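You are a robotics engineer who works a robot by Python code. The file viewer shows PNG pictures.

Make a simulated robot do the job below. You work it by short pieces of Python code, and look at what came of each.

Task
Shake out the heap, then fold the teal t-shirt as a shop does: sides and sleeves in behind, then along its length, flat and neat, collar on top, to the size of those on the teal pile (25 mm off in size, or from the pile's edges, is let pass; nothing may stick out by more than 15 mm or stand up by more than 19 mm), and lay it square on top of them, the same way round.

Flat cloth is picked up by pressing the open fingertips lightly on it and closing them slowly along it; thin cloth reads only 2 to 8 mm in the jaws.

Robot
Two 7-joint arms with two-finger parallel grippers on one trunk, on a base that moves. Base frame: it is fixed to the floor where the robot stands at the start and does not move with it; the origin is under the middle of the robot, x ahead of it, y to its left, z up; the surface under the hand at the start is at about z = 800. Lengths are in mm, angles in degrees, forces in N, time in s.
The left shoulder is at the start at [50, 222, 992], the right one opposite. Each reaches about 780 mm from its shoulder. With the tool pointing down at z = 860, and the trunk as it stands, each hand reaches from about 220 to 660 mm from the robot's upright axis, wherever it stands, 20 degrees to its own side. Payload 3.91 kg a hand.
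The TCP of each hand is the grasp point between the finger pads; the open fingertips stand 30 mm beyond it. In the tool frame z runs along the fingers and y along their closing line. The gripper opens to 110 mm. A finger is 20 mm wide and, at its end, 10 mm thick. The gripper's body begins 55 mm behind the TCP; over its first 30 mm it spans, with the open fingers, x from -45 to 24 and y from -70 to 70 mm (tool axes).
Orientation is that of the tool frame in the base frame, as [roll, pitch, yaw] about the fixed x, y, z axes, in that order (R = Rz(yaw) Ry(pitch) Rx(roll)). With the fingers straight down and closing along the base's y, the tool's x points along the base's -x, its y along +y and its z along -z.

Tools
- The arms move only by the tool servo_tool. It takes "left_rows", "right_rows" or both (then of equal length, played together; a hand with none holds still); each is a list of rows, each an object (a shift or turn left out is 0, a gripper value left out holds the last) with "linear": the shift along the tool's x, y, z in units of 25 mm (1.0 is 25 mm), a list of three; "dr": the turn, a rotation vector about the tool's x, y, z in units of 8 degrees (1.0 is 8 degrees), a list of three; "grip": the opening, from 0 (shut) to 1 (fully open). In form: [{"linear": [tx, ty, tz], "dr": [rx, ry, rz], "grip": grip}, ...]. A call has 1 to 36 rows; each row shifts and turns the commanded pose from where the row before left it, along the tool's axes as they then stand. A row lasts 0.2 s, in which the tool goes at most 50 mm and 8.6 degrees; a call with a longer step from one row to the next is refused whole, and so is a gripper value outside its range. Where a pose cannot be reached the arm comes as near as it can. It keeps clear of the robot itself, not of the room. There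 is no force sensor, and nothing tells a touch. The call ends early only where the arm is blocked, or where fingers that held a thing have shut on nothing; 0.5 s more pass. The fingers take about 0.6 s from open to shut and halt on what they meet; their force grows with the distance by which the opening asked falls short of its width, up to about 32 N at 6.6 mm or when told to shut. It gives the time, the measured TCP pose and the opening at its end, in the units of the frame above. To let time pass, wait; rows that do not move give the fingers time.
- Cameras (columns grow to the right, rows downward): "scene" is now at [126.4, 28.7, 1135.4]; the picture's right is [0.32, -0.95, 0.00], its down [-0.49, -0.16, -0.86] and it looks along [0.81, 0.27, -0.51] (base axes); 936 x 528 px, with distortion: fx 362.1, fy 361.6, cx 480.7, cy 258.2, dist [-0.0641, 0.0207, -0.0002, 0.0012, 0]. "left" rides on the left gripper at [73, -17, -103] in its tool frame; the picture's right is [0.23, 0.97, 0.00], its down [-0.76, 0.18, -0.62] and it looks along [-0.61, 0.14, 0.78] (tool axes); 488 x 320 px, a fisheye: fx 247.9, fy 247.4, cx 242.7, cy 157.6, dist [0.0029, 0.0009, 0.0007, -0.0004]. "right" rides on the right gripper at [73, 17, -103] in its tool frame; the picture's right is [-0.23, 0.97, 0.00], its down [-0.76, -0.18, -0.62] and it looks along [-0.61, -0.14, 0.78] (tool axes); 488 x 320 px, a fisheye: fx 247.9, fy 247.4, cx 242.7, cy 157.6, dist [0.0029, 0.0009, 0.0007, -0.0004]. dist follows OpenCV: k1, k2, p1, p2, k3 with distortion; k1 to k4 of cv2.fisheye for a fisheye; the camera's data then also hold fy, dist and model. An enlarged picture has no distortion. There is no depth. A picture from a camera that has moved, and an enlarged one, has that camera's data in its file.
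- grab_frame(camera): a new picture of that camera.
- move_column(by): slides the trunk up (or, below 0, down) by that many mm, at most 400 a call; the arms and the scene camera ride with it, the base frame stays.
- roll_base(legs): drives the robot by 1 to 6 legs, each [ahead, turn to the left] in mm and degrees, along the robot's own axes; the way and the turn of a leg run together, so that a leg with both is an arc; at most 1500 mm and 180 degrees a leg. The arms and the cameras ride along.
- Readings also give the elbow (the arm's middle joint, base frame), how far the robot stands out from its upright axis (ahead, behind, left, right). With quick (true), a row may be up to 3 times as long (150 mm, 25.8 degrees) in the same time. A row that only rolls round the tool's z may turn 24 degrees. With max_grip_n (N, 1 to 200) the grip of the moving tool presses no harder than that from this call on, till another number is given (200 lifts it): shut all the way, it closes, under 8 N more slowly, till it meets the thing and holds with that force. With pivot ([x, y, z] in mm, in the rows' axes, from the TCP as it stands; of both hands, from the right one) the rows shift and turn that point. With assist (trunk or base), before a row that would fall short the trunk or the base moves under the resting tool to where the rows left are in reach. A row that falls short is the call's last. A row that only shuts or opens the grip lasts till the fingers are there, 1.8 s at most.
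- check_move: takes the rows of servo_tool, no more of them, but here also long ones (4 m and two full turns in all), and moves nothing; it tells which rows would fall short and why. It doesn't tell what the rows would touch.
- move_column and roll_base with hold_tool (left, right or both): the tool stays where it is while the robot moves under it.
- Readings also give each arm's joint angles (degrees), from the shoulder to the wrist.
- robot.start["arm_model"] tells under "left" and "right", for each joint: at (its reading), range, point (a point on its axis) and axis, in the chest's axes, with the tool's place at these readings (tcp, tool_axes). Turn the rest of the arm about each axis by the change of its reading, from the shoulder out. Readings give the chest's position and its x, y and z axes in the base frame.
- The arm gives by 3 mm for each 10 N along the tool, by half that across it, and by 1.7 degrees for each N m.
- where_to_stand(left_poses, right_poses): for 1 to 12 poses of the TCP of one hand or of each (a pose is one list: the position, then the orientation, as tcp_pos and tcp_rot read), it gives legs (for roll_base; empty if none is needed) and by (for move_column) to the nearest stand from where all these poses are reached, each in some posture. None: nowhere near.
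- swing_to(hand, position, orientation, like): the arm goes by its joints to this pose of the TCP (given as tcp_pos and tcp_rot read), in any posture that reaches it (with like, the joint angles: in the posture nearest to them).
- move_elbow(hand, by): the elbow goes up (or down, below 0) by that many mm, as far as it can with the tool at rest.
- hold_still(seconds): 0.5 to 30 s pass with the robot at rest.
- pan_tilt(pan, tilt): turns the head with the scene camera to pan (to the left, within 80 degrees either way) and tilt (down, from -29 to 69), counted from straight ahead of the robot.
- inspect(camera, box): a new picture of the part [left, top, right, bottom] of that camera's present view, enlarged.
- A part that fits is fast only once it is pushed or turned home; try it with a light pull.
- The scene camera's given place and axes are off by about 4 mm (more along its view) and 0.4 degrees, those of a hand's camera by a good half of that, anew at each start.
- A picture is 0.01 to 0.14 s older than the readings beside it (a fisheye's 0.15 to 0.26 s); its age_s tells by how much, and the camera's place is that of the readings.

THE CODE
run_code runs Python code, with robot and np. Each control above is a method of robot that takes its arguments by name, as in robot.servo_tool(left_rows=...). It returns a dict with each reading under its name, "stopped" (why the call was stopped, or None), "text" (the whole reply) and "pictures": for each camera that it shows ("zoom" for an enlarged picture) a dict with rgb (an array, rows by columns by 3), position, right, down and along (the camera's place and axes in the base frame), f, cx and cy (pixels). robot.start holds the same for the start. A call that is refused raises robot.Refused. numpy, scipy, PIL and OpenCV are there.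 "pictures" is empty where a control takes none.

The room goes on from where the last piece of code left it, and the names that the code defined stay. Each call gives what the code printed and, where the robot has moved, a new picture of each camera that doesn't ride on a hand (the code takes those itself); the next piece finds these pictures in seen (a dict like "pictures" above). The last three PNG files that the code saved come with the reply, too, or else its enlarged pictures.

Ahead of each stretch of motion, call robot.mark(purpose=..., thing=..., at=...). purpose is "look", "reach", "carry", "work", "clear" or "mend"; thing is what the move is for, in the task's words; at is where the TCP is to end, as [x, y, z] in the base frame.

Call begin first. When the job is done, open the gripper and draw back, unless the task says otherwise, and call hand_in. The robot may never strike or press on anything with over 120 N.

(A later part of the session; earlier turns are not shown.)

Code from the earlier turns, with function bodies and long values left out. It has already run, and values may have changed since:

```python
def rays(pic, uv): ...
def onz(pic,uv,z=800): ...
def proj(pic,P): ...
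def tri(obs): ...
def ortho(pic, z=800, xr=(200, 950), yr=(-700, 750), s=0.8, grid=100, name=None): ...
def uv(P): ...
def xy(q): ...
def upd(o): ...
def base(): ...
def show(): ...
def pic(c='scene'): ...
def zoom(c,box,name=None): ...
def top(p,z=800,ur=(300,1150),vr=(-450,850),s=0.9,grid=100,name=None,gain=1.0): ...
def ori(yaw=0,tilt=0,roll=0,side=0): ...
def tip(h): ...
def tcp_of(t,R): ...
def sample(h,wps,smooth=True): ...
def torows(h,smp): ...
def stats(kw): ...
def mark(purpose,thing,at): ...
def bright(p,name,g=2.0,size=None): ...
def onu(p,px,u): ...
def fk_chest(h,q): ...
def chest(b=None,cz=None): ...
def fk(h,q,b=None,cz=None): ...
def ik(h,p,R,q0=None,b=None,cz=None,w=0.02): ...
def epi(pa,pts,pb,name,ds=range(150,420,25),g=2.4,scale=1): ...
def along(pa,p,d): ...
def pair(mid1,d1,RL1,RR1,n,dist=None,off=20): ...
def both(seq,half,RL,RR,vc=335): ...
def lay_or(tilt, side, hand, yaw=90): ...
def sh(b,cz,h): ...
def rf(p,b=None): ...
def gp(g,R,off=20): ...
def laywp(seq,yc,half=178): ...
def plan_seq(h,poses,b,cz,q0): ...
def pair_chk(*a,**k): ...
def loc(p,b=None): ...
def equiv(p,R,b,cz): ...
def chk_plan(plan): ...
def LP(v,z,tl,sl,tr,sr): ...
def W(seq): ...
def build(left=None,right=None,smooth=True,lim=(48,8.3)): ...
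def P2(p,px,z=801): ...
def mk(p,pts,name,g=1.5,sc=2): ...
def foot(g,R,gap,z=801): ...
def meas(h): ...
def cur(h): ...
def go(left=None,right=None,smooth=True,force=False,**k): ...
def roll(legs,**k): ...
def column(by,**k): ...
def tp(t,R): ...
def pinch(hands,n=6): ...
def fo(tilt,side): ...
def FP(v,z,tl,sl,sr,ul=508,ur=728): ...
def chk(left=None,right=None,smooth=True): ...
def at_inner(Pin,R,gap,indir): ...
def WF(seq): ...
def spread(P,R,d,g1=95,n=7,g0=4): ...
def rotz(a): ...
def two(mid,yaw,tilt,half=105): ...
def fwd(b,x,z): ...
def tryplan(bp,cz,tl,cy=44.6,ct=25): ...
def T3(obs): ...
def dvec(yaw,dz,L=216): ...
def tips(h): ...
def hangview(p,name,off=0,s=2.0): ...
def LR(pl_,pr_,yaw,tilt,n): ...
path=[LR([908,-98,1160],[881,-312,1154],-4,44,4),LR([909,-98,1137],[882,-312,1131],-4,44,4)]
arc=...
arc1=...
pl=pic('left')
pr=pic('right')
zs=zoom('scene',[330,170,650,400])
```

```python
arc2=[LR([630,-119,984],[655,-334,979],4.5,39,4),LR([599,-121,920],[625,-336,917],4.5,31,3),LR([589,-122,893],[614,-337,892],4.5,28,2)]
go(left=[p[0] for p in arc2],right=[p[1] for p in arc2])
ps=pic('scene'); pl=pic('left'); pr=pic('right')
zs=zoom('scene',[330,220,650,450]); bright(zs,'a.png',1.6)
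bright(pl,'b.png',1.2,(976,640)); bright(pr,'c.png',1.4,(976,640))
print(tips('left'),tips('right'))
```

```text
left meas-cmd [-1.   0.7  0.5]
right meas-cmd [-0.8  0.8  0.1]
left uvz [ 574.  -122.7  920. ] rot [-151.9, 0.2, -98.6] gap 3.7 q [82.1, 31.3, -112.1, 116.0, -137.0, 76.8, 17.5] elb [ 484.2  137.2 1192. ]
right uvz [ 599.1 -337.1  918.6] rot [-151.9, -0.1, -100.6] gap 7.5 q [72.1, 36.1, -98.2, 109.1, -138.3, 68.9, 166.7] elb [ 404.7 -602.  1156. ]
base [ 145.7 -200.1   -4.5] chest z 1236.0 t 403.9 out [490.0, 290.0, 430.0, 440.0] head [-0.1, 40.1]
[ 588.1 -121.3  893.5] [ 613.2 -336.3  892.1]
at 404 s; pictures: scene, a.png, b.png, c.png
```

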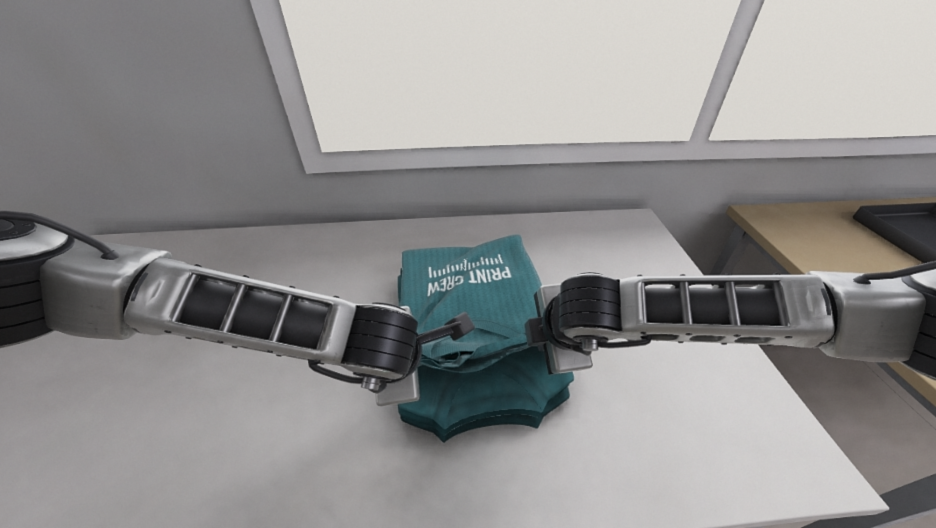

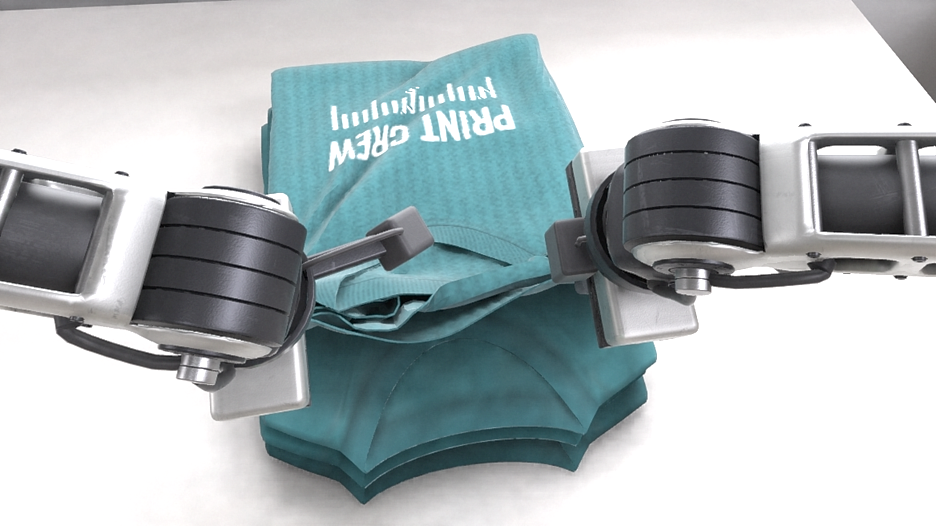

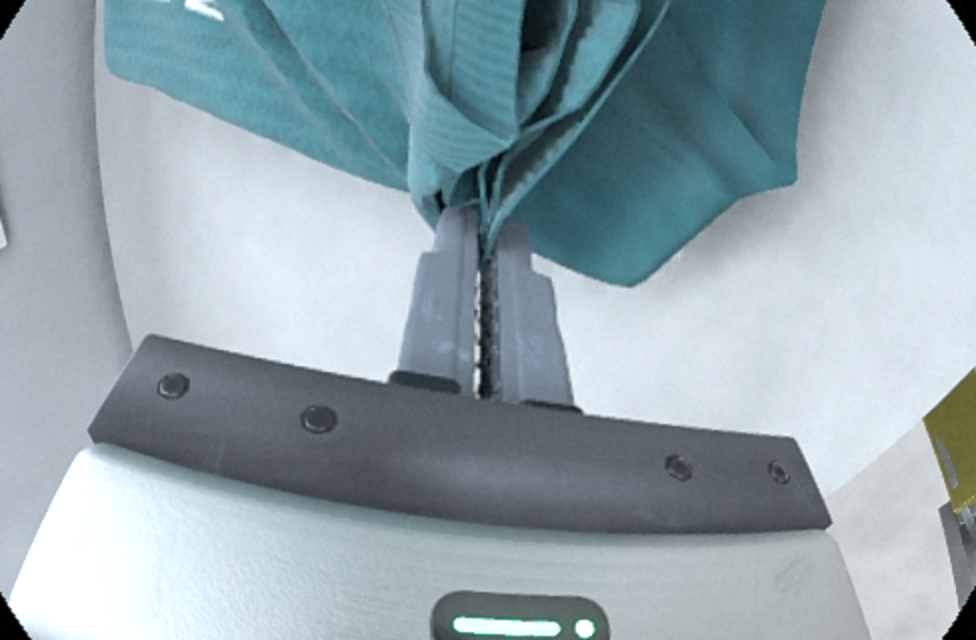

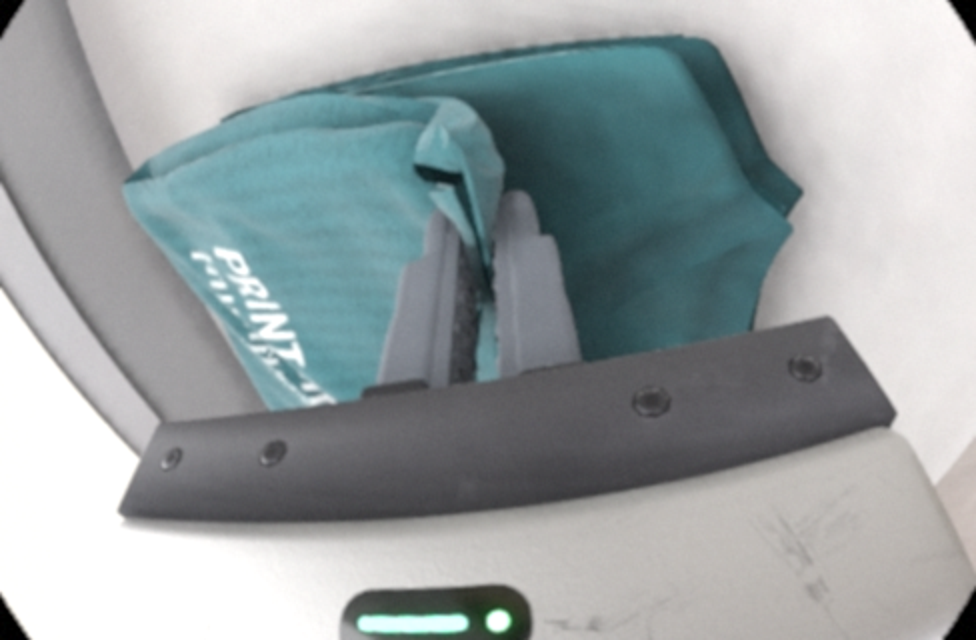

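```python
zf=zoom('scene',[385,222,565,330]); bright(zf,'a.png',1.5)
print('FL',T3([(zs,(272,71)),(pl,(53,34))]))
print('FR',T3([(zs,(536,36)),(pr,(62,93))]))
top(ps,z=868,ur=(480,940),vr=(-440,-30),s=2.0,grid=50,name='b.png',gain=1.5)
zl=zoom('left',[40,0,300,200]); bright(zl,'c.png',1.3,(976,976))
```

```text
FL (array([882.3, -91.5, 880.9]), array([2.6, 2.6]))
FR (array([ 913.4, -349.9,  884.1]), array([1.5, 1.5]))
at 404 s; pictures: a.png, b.png, c.png
```

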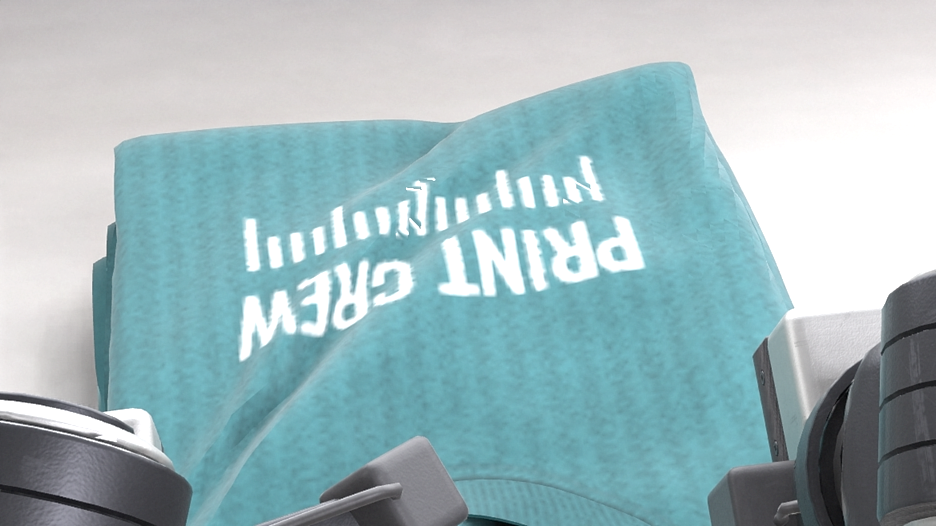

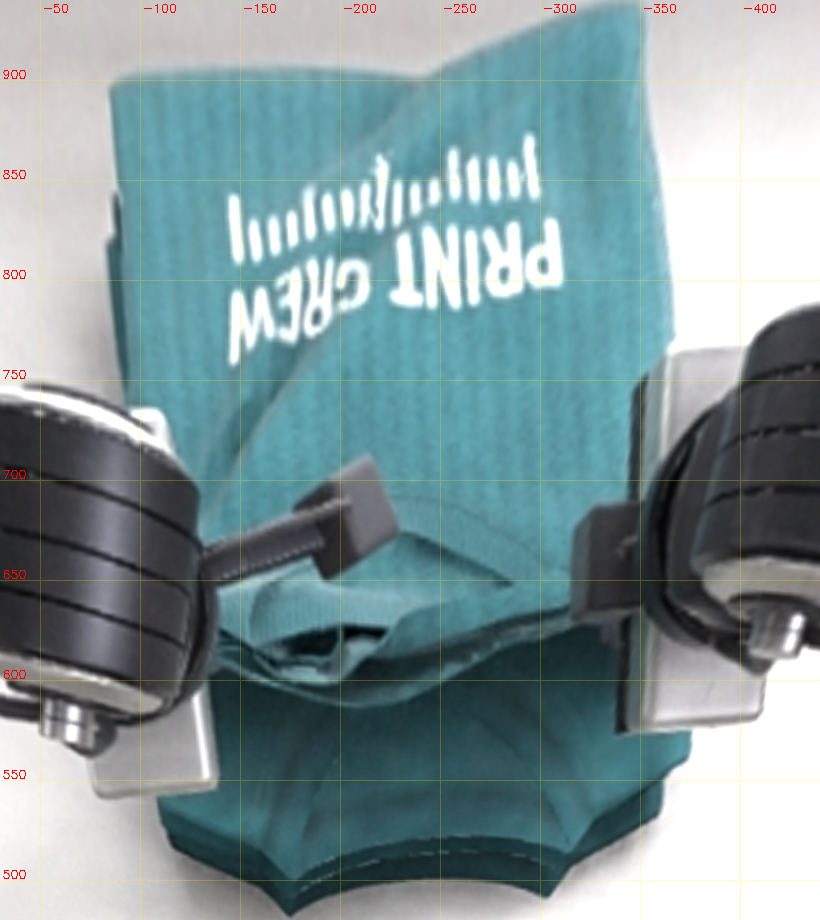

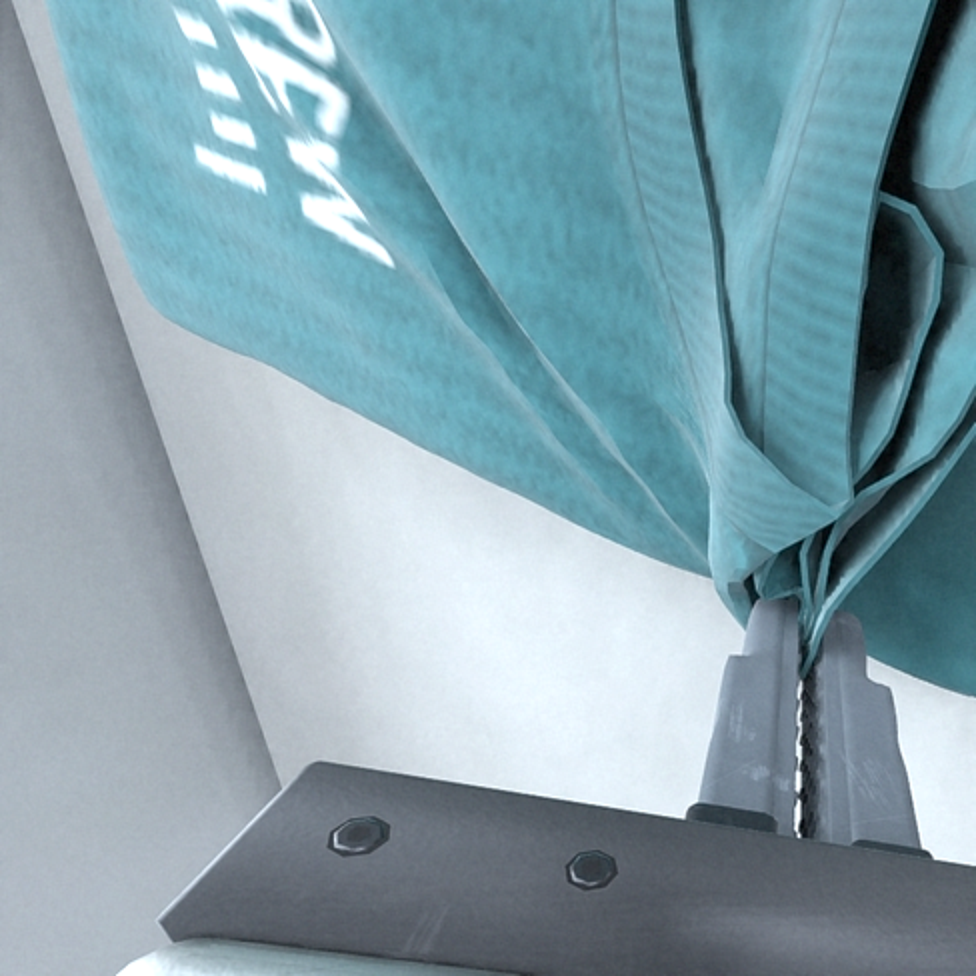

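```python
arc3=[LR([583,-122,886],[592,-338,886],3,26,3),LR([569,-123,876],[574,-339,876],2.5,24,4)]
go(left=[p[0] for p in arc3],right=[p[1] for p in arc3])
ps=pic('scene'); pl=pic('left'); pr=pic('right')
zs=zoom('scene',[330,220,650,450]); bright(zs,'a.png',1.6)
bright(pl,'b.png',1.2,(976,640)); bright(pr,'c.png',1.4,(976,640))
print(tips('left'),tips('right'))
```

```text
left meas-cmd [-0.3  0.5  0.6]
right meas-cmd [ 1.2 -0.2  0.7]
left uvz [ 556.5 -123.2  904. ] rot [-156.1, 0.4, -100.3] gap 3.7 q [80.4, 31.6, -112.5, 116.2, -135.2, 75.0, 15.7] elb [ 481.8  138.7 1184. ]
right uvz [ 563.  -339.5  904.1] rot [-155.9, 0.2, -102.7] gap 8.0 q [66.9, 37.9, -95.6, 113.5, -139.0, 73.5, 168.7] elb [ 391.8 -608.3 1137. ]
base [ 145.7 -200.1   -4.5] chest z 1236.0 t 406.1 out [460.0, 290.0, 430.0, 450.0] head [-0.1, 40.1]
[ 568.7 -122.2  876.6] [ 575.2 -339.1  876.7]
at 406 s; pictures: scene, a.png, b.png, c.png
```

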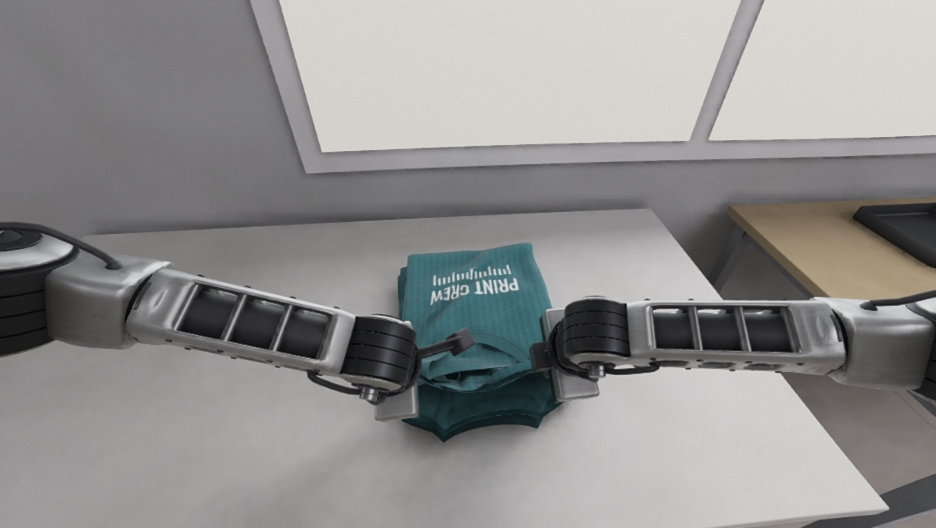

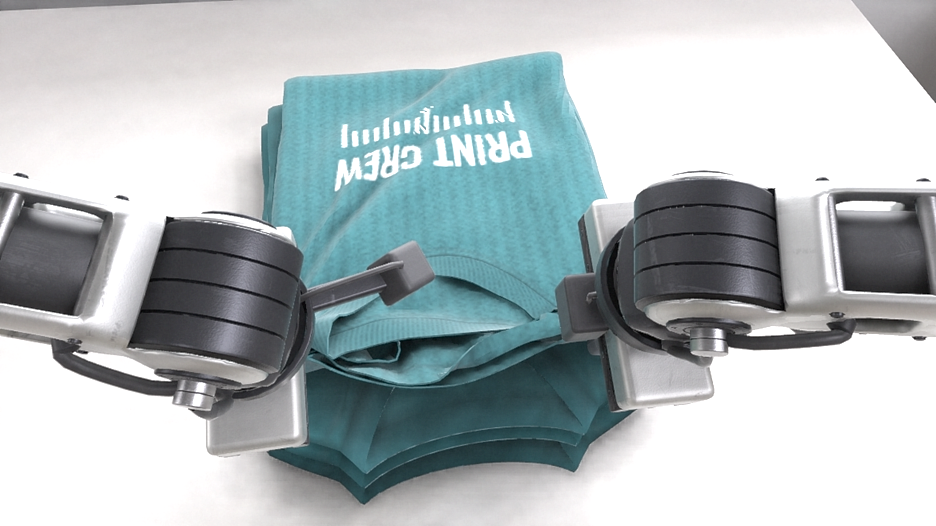

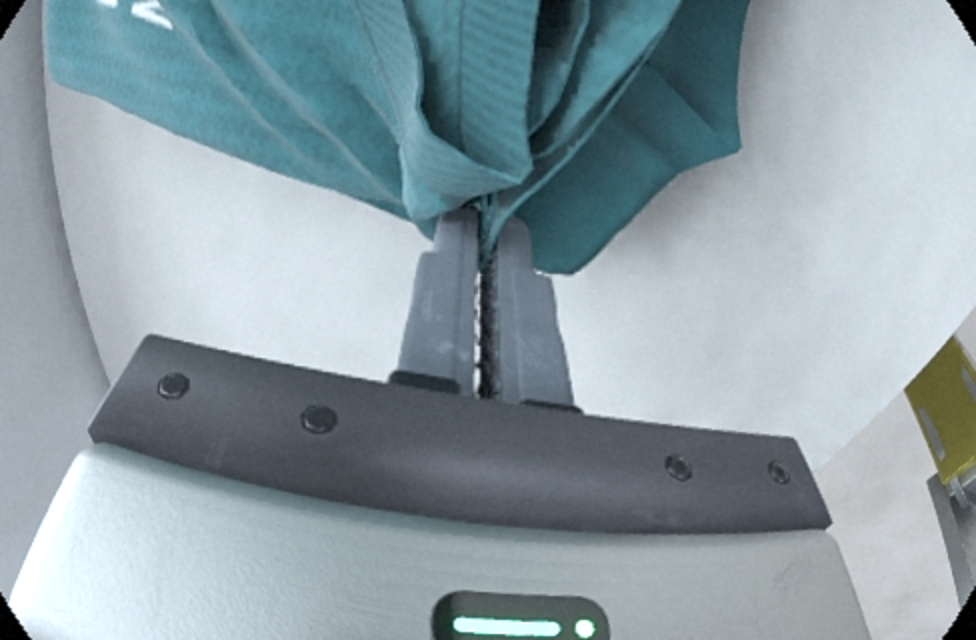

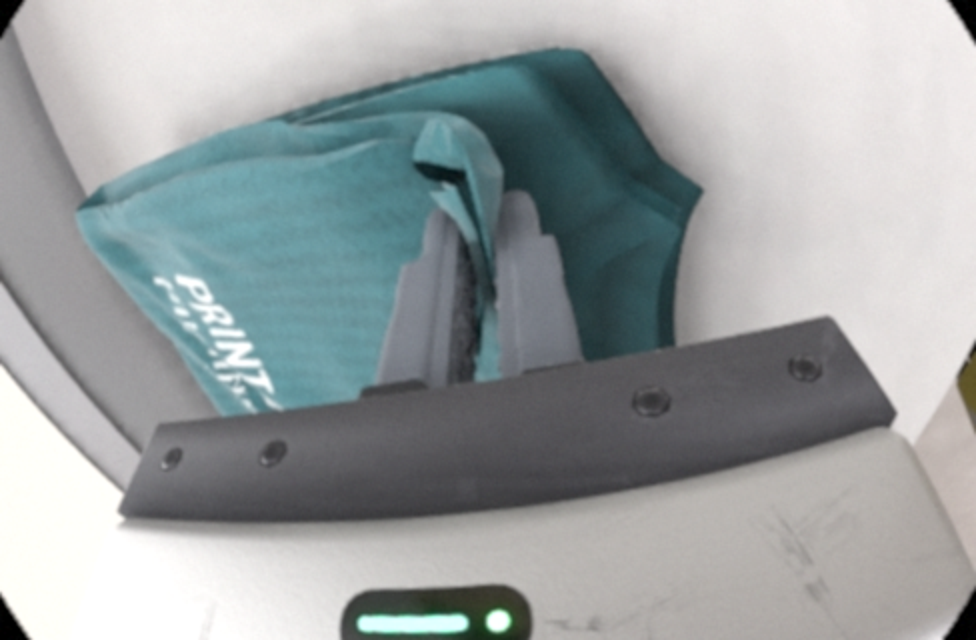

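```python
print('FL',T3([(zs,(285,81)),(pl,(25,40))]))
print('FR',T3([(zs,(560,54)),(pr,(38,106))]))
top(ps,z=868,ur=(480,940),vr=(-440,-30),s=2.0,grid=50,name='a.png',gain=1.5)
top(pr,z=860,ur=(480,940),vr=(-440,-200),s=2.0,grid=50,name='b.png',gain=1.5)
top(pl,z=860,ur=(480,940),vr=(-280,-30),s=2.0,grid=50,name='c.png',gain=1.3)
```

```text
FL (array([ 858.4, -105.7,  886.6]), array([1.8, 1.8]))
FR (array([ 877.1, -367.5,  888.5]), array([2., 2.]))
at 406 s; pictures: a.png, b.png, c.png
```

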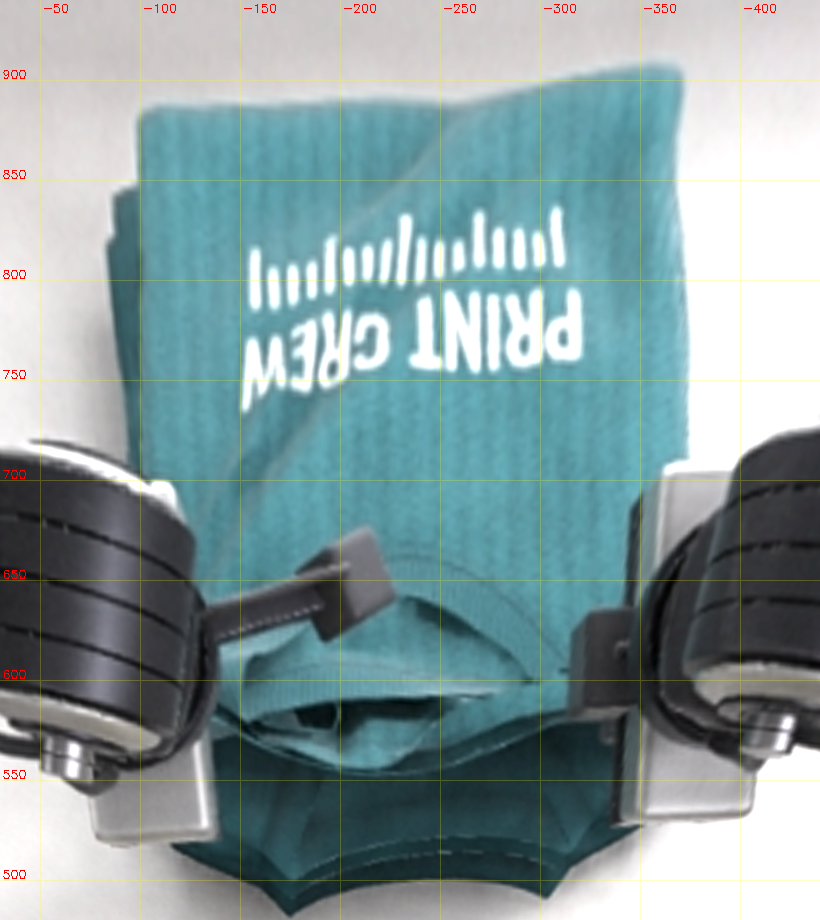

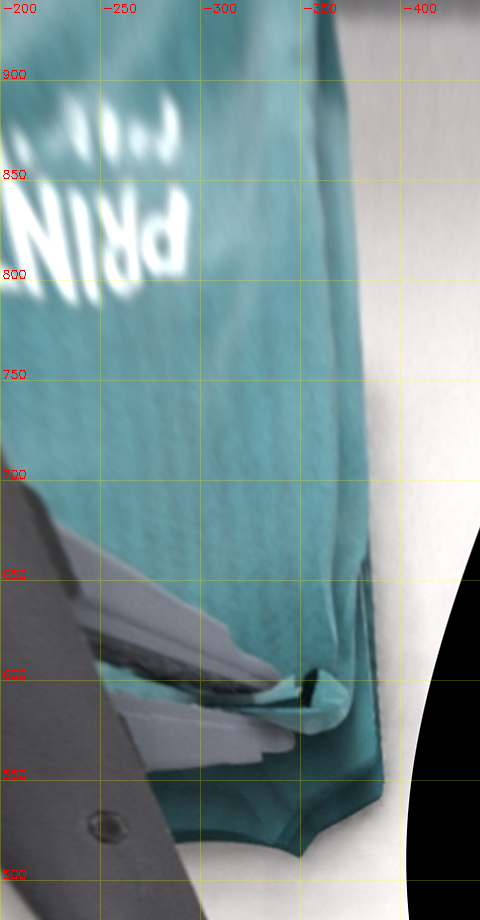

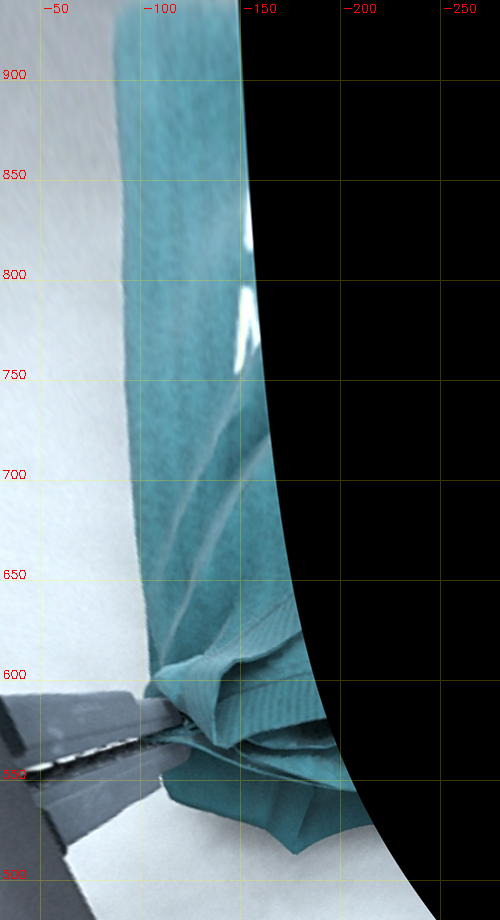

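```python
fw=np.array([1.,0,0])
A24=ori(3.5,24,90,0); A15=ori(4,15,90,0); A5=ori(4.5,5,90,0); B24=ori(1.5,24,90,0)
PfL=np.array([568.,-122,868.5])
mark('clear','teal t-shirt: let go of the left shoulder',at_inner(PfL,A5,56,fw))
go(left=[(2,at_inner(PfL,A24,4,fw),A24,None),(3,at_inner(PfL,A15,28,fw),A15,(4/110,28/110)),(3,at_inner(PfL,A5,56,fw),A5,(28/110,56/110))],
   right=[(2,tp([575,-339,868],B24),B24,None),(6,None,None,None)],smooth=False)
ps=pic('scene'); pl=pic('left'); pr=pic('right')
zs=zoom('scene',[370,290,620,450]); bright(zs,'a.png',1.6)
bright(pl,'b.png',1.2,(976,640))
zl=zoom('left',[140,0,380,200]); bright(zl,'c.png',1.3,(976,976))
```

```text
left meas-cmd [-0.4  0.4  0.2]
right meas-cmd [0.1 0.4 1.4]
left uvz [ 537.2 -124.   896.1] rot [-175.0, -0.1, -99.7] gap 55.6 q [80.5, 32.4, -109.0, 109.2, -111.6, 70.3, 1.5] elb [ 481.   141.6 1187. ]
right uvz [ 562.9 -338.9  896.8] rot [-155.9, 0.2, -102.6] gap 8.7 q [66.0, 37.5, -95.9, 112.4, -139.9, 72.8, 168.7] elb [ 391.3 -606.3 1134. ]
base [ 145.6 -200.1   -4.5] chest z 1237.0 t 408.3 out [460.0, 290.0, 430.0, 450.0] head [-0.1, 40.1]
at 409 s; pictures: scene, a.png, b.png, c.png
```

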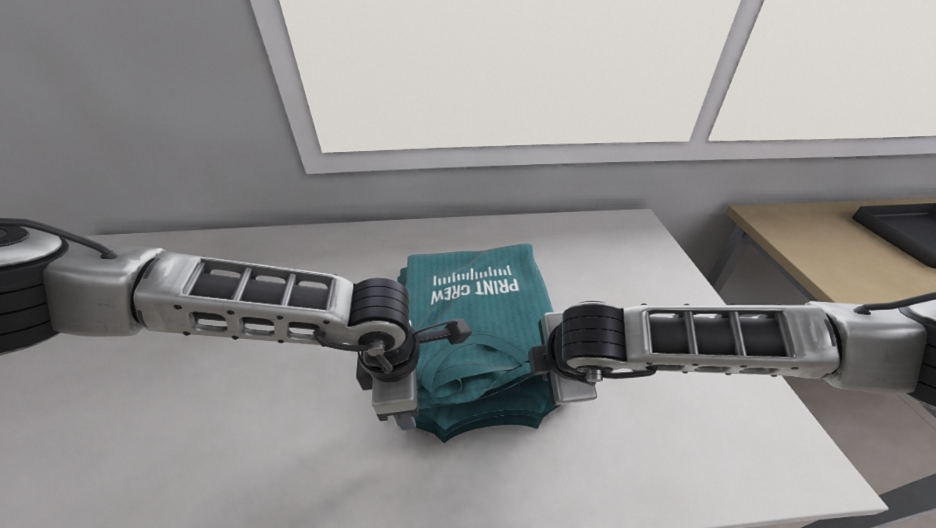

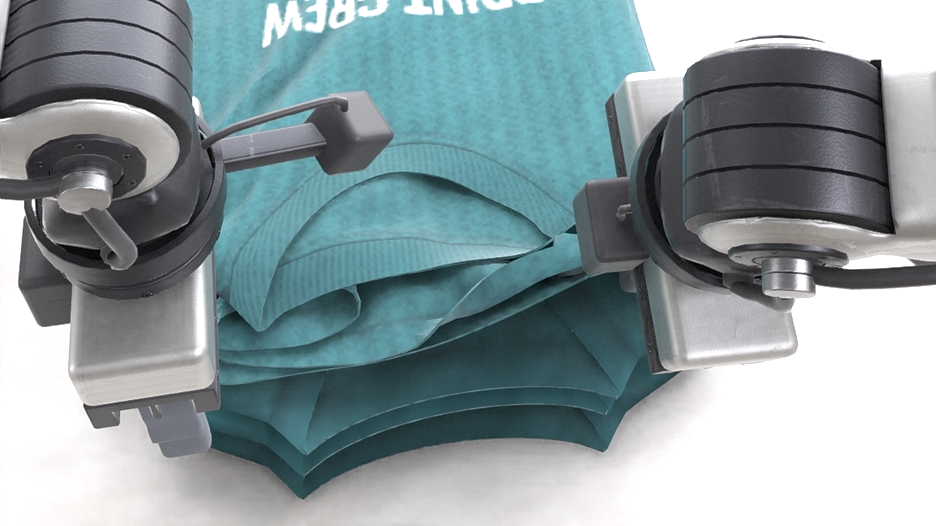

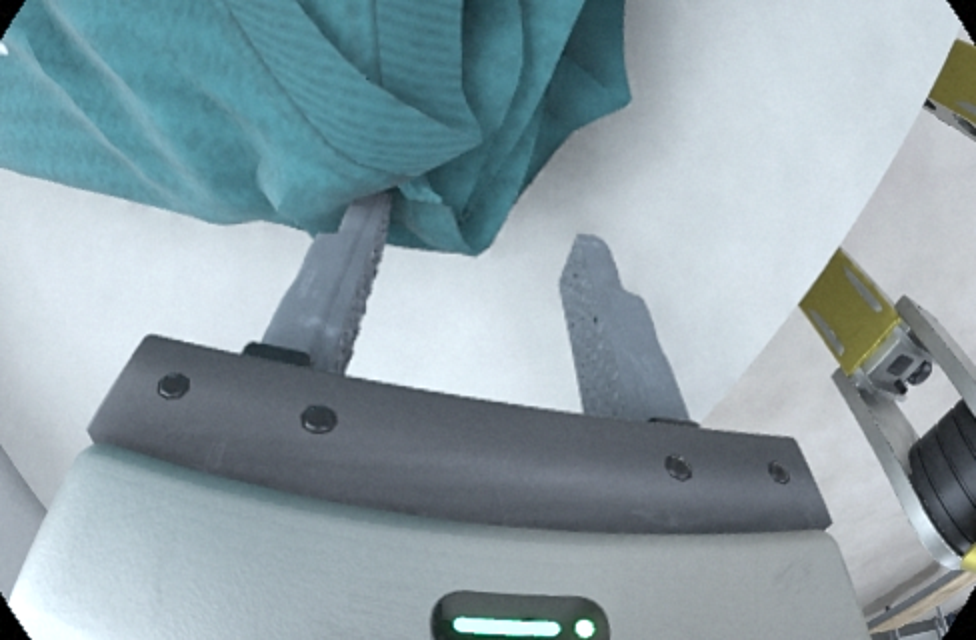

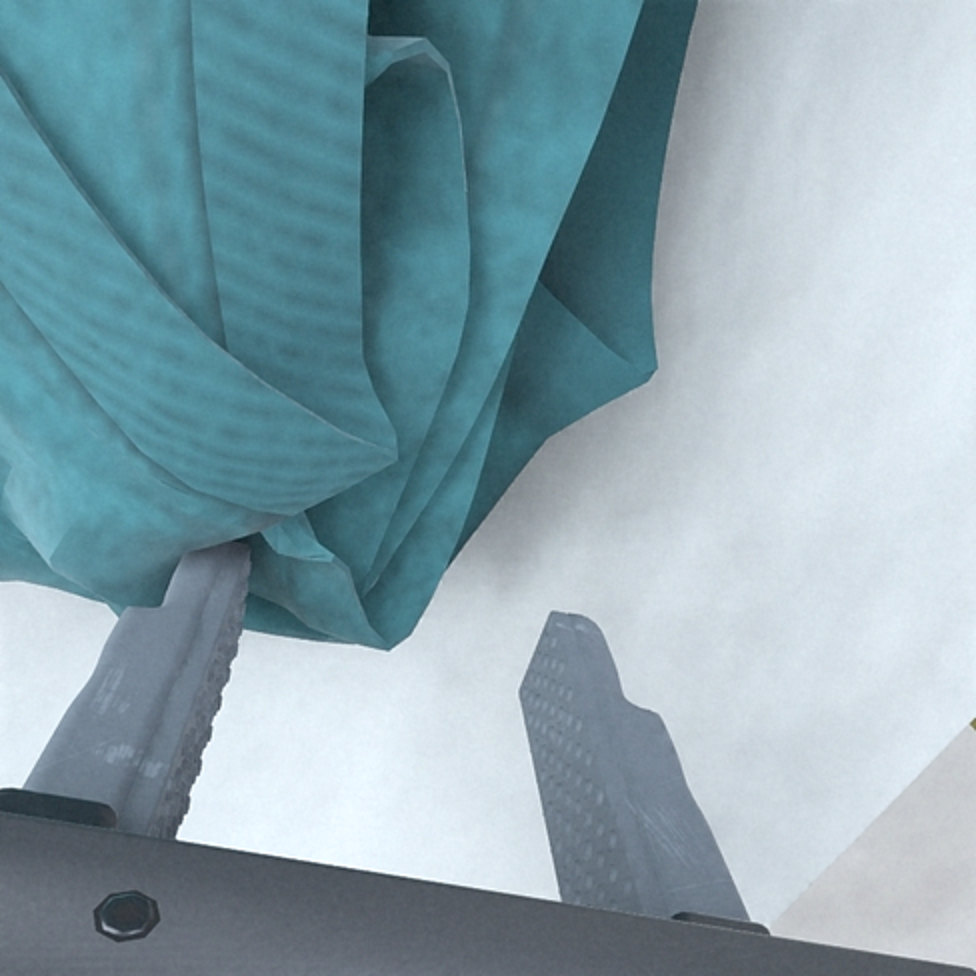

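```python
B15=ori(2.5,15,90,0); B5=ori(3.5,5,90,0)
PfR=np.array([578.5,-339,870.5])
mark('clear','teal t-shirt: let go of both shoulders',[545,-365,950])
go(right=[(3,at_inner(PfR,B15,30,fw),B15,(8/110,30/110)),(3,at_inner(PfR,B5,56,fw),B5,(30/110,56/110)),(2,at_inner(PfR+[0,-2,22],B5,56,fw),B5,None),(3,at_inner(PfR+[5,-25,55],B5,56,fw),B5,None)],
   left=[(6,None,None,None),(2,at_inner(PfL+[0,6,22],A5,56,fw),A5,None),(3,at_inner(PfL+[15,15,55],A5,56,fw),A5,None)],smooth=False)
ps=pic('scene'); pl=pic('left'); pr=pic('right')
zs=zoom('scene',[370,290,620,450]); bright(zs,'a.png',1.6)
bright(pl,'b.png',1.2,(976,640)); bright(pr,'c.png',1.4,(976,640))
```

```text
left meas-cmd [0.2 0.1 0.2]
right meas-cmd [-0.1  0.1  0.1]
left uvz [ 552.8 -109.3  951.1] rot [-175.0, -0.1, -99.6] gap 55.6 q [86.7, 36.7, -105.0, 112.0, -104.2, 74.9, -3.0] elb [ 475.   161.7 1216. ]
right uvz [ 552.9 -365.8  953. ] rot [-174.8, 0.1, -100.4] gap 56.4 q [74.9, 40.1, -89.8, 108.8, -108.6, 82.2, 151.7] elb [ 396.4 -618.5 1174. ]
base [ 145.6 -200.1   -4.5] chest z 1236.2 t 411.2 out [470.0, 290.0, 450.0, 460.0] head [-0.1, 40.1]
at 411 s; pictures: scene, a.png, b.png, c.png
```

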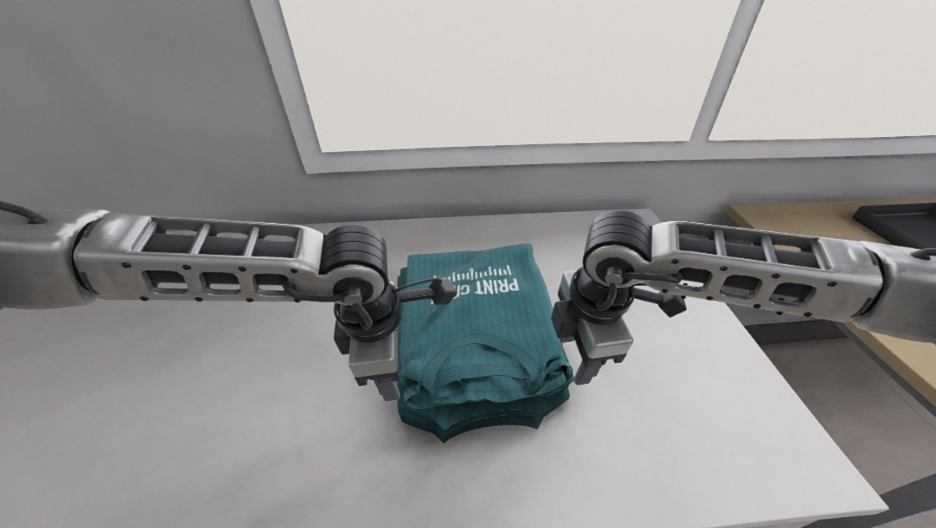

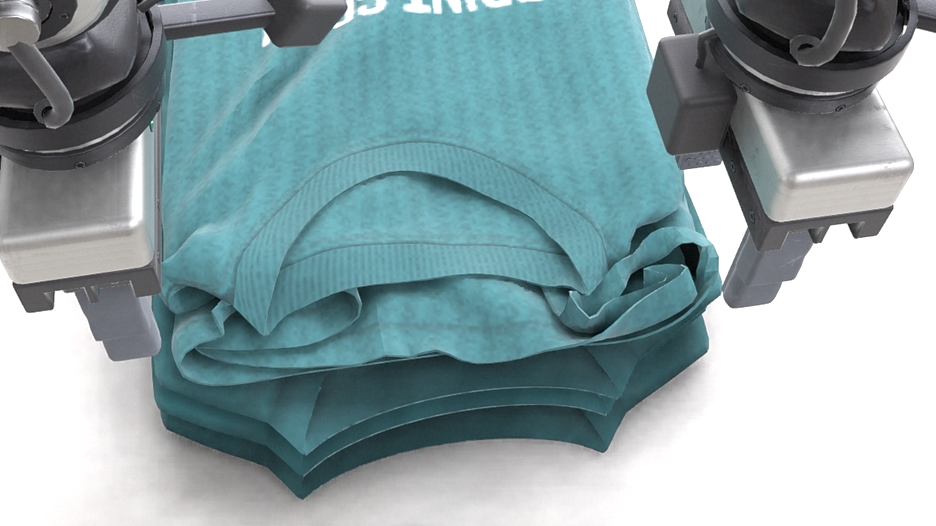

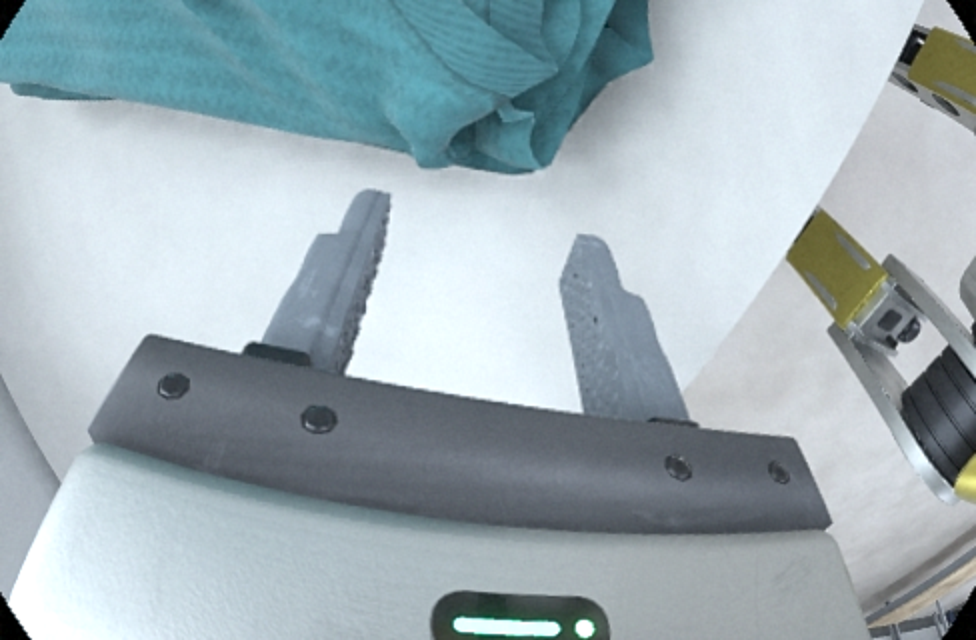

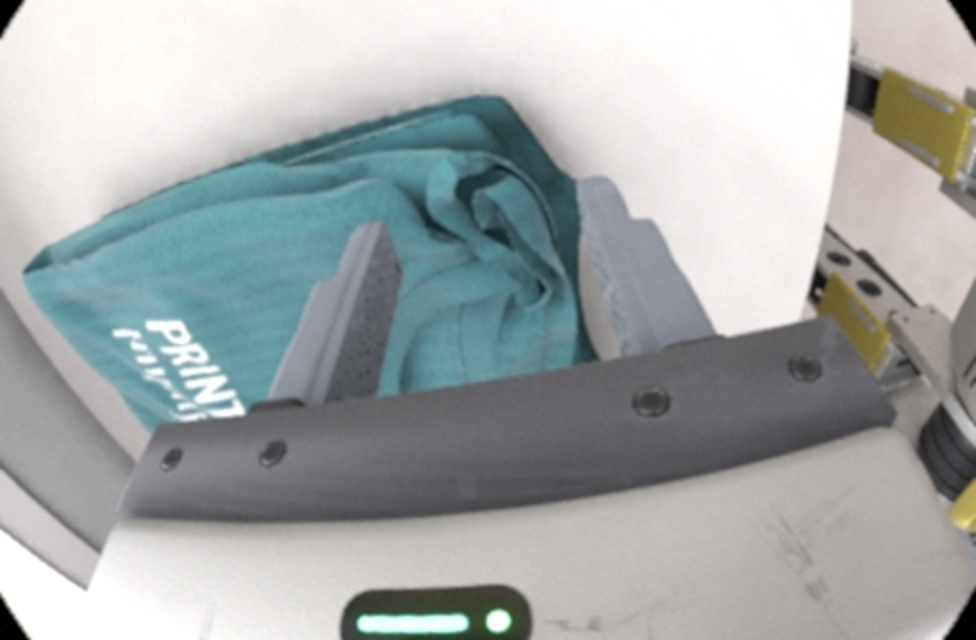

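```python
zsl=zoom('scene',[385,345,485,425]); bright(zsl,'a.png',1.6)
zsr=zoom('scene',[495,335,595,415]); bright(zsr,'b.png',1.6)
zr=zoom('right',[165,55,305,195]); bright(zr,'c.png',1.6,(976,976))
zl=zoom('left',[180,0,330,110])
print('neckL',T3([(zs,(266,334)),(pl,(279,35))]))
print('neckR',T3([(zs,(590,294)),(pr,(264,142))]))
```

```text
neckL (array([ 548.4, -159.7,  879.4]), array([0.5, 0.5]))
neckR (array([ 552.9, -311.4,  878. ]), array([4.2, 4.2]))
at 411 s; pictures: a.png, b.png, c.png
```

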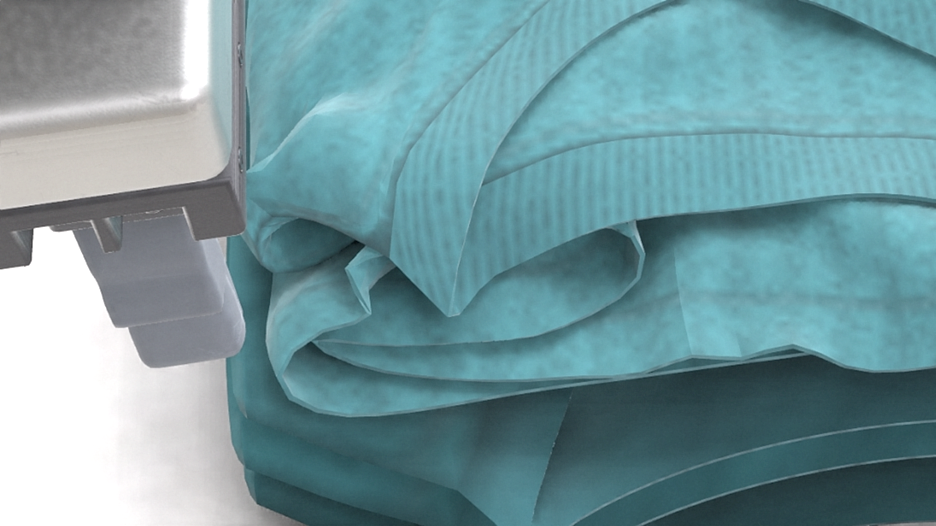

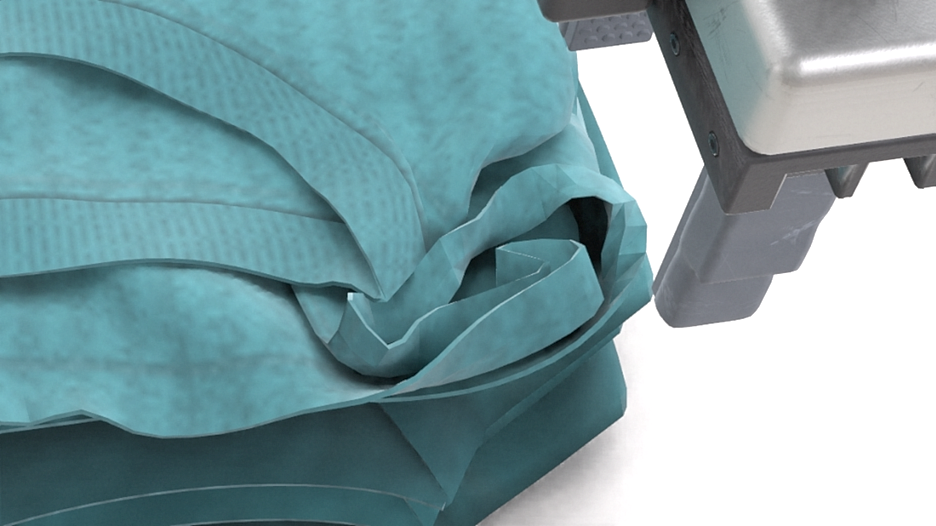

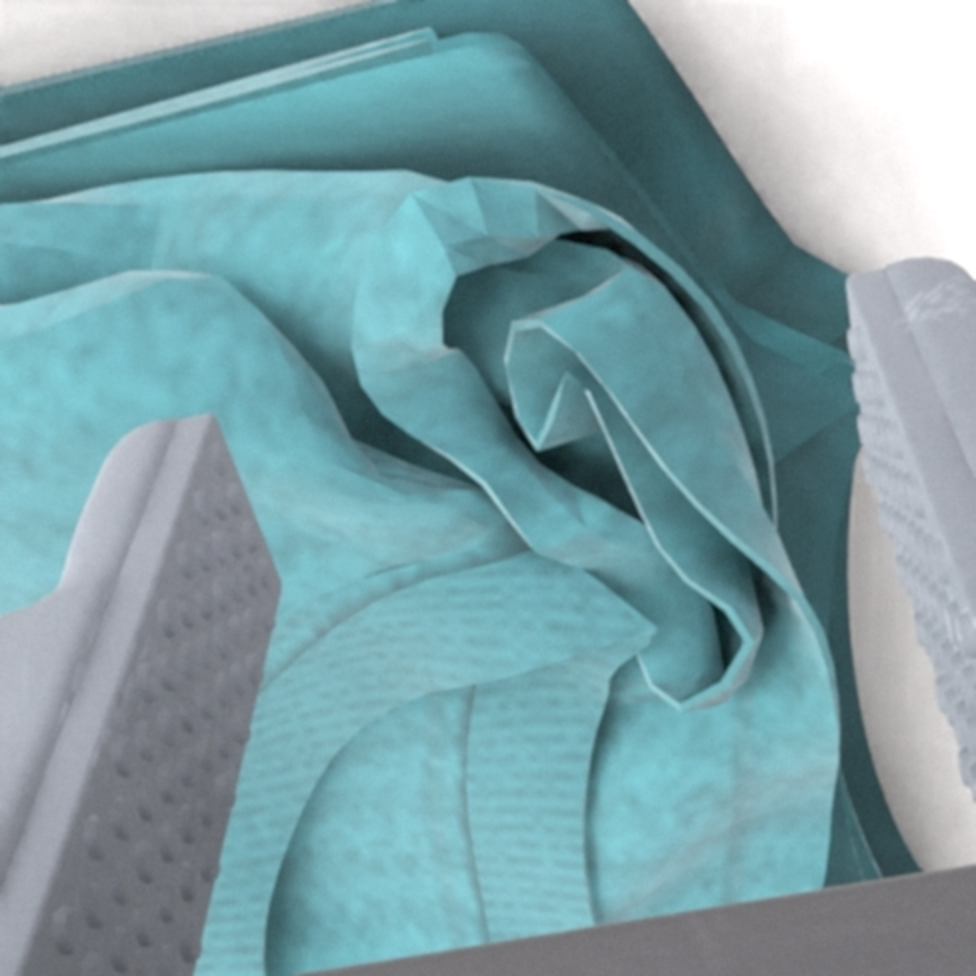

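```python
s=zr['rgb'].shape[0]/976
def R_(px): return (zr,(px[0]*s,px[1]*s))
for nm,a,b in [('neckR',(380,298),(655,632)),('neckbaseR',(427,250),(535,548)),('shmidR',(485,165),(345,430)),('shcornerR',(570,128),(215,278)),('inner corner',(575,242),(515,322)),('inner2',(497,250),(540,448)),('flap tip',(348,293),(640,658)),('flap low',(388,347),(680,708)),('outer top',(540,167),(365,385)),('outer corner',(632,200),(412,192)),('hem mid',(400,397),(800,590))]:
    print(nm,T3([(zsr,a),R_(b)]))
bright(zl,'a.png',1.3,(976,976))
print(zl['rgb'].shape)
```

```text
neckR (array([ 555.9, -309.4,  875.6]), array([3., 3.]))
neckbaseR (array([ 570.4, -323.4,  872. ]), array([2.3, 2.3]))
shmidR (array([ 593.7, -343.1,  869.7]), array([2.7, 2.7]))
shcornerR (array([ 604. , -366.7,  869.4]), array([1.6, 1.6]))
inner corner (array([ 566.8, -358.4,  876.2]), array([2.7, 2.7]))
inner2 (array([ 567.1, -339.7,  874.4]), array([2.8, 2.8]))
flap tip (array([ 559.2, -302.7,  872.7]), array([3.3, 3.3]))
flap low (array([ 547.1, -305.4,  882. ]), array([3.9, 3.9]))
outer top (array([ 586.4, -353.9,  878.8]), array([2.4, 2.4]))
outer corner (array([ 576.5, -375.4,  875.8]), array([3.4, 3.4]))
hem mid (array([ 535. , -310.5,  869.6]), array([2.6, 2.6]))
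(488, 488, 3)
at 411 s; pictures: a.png
```

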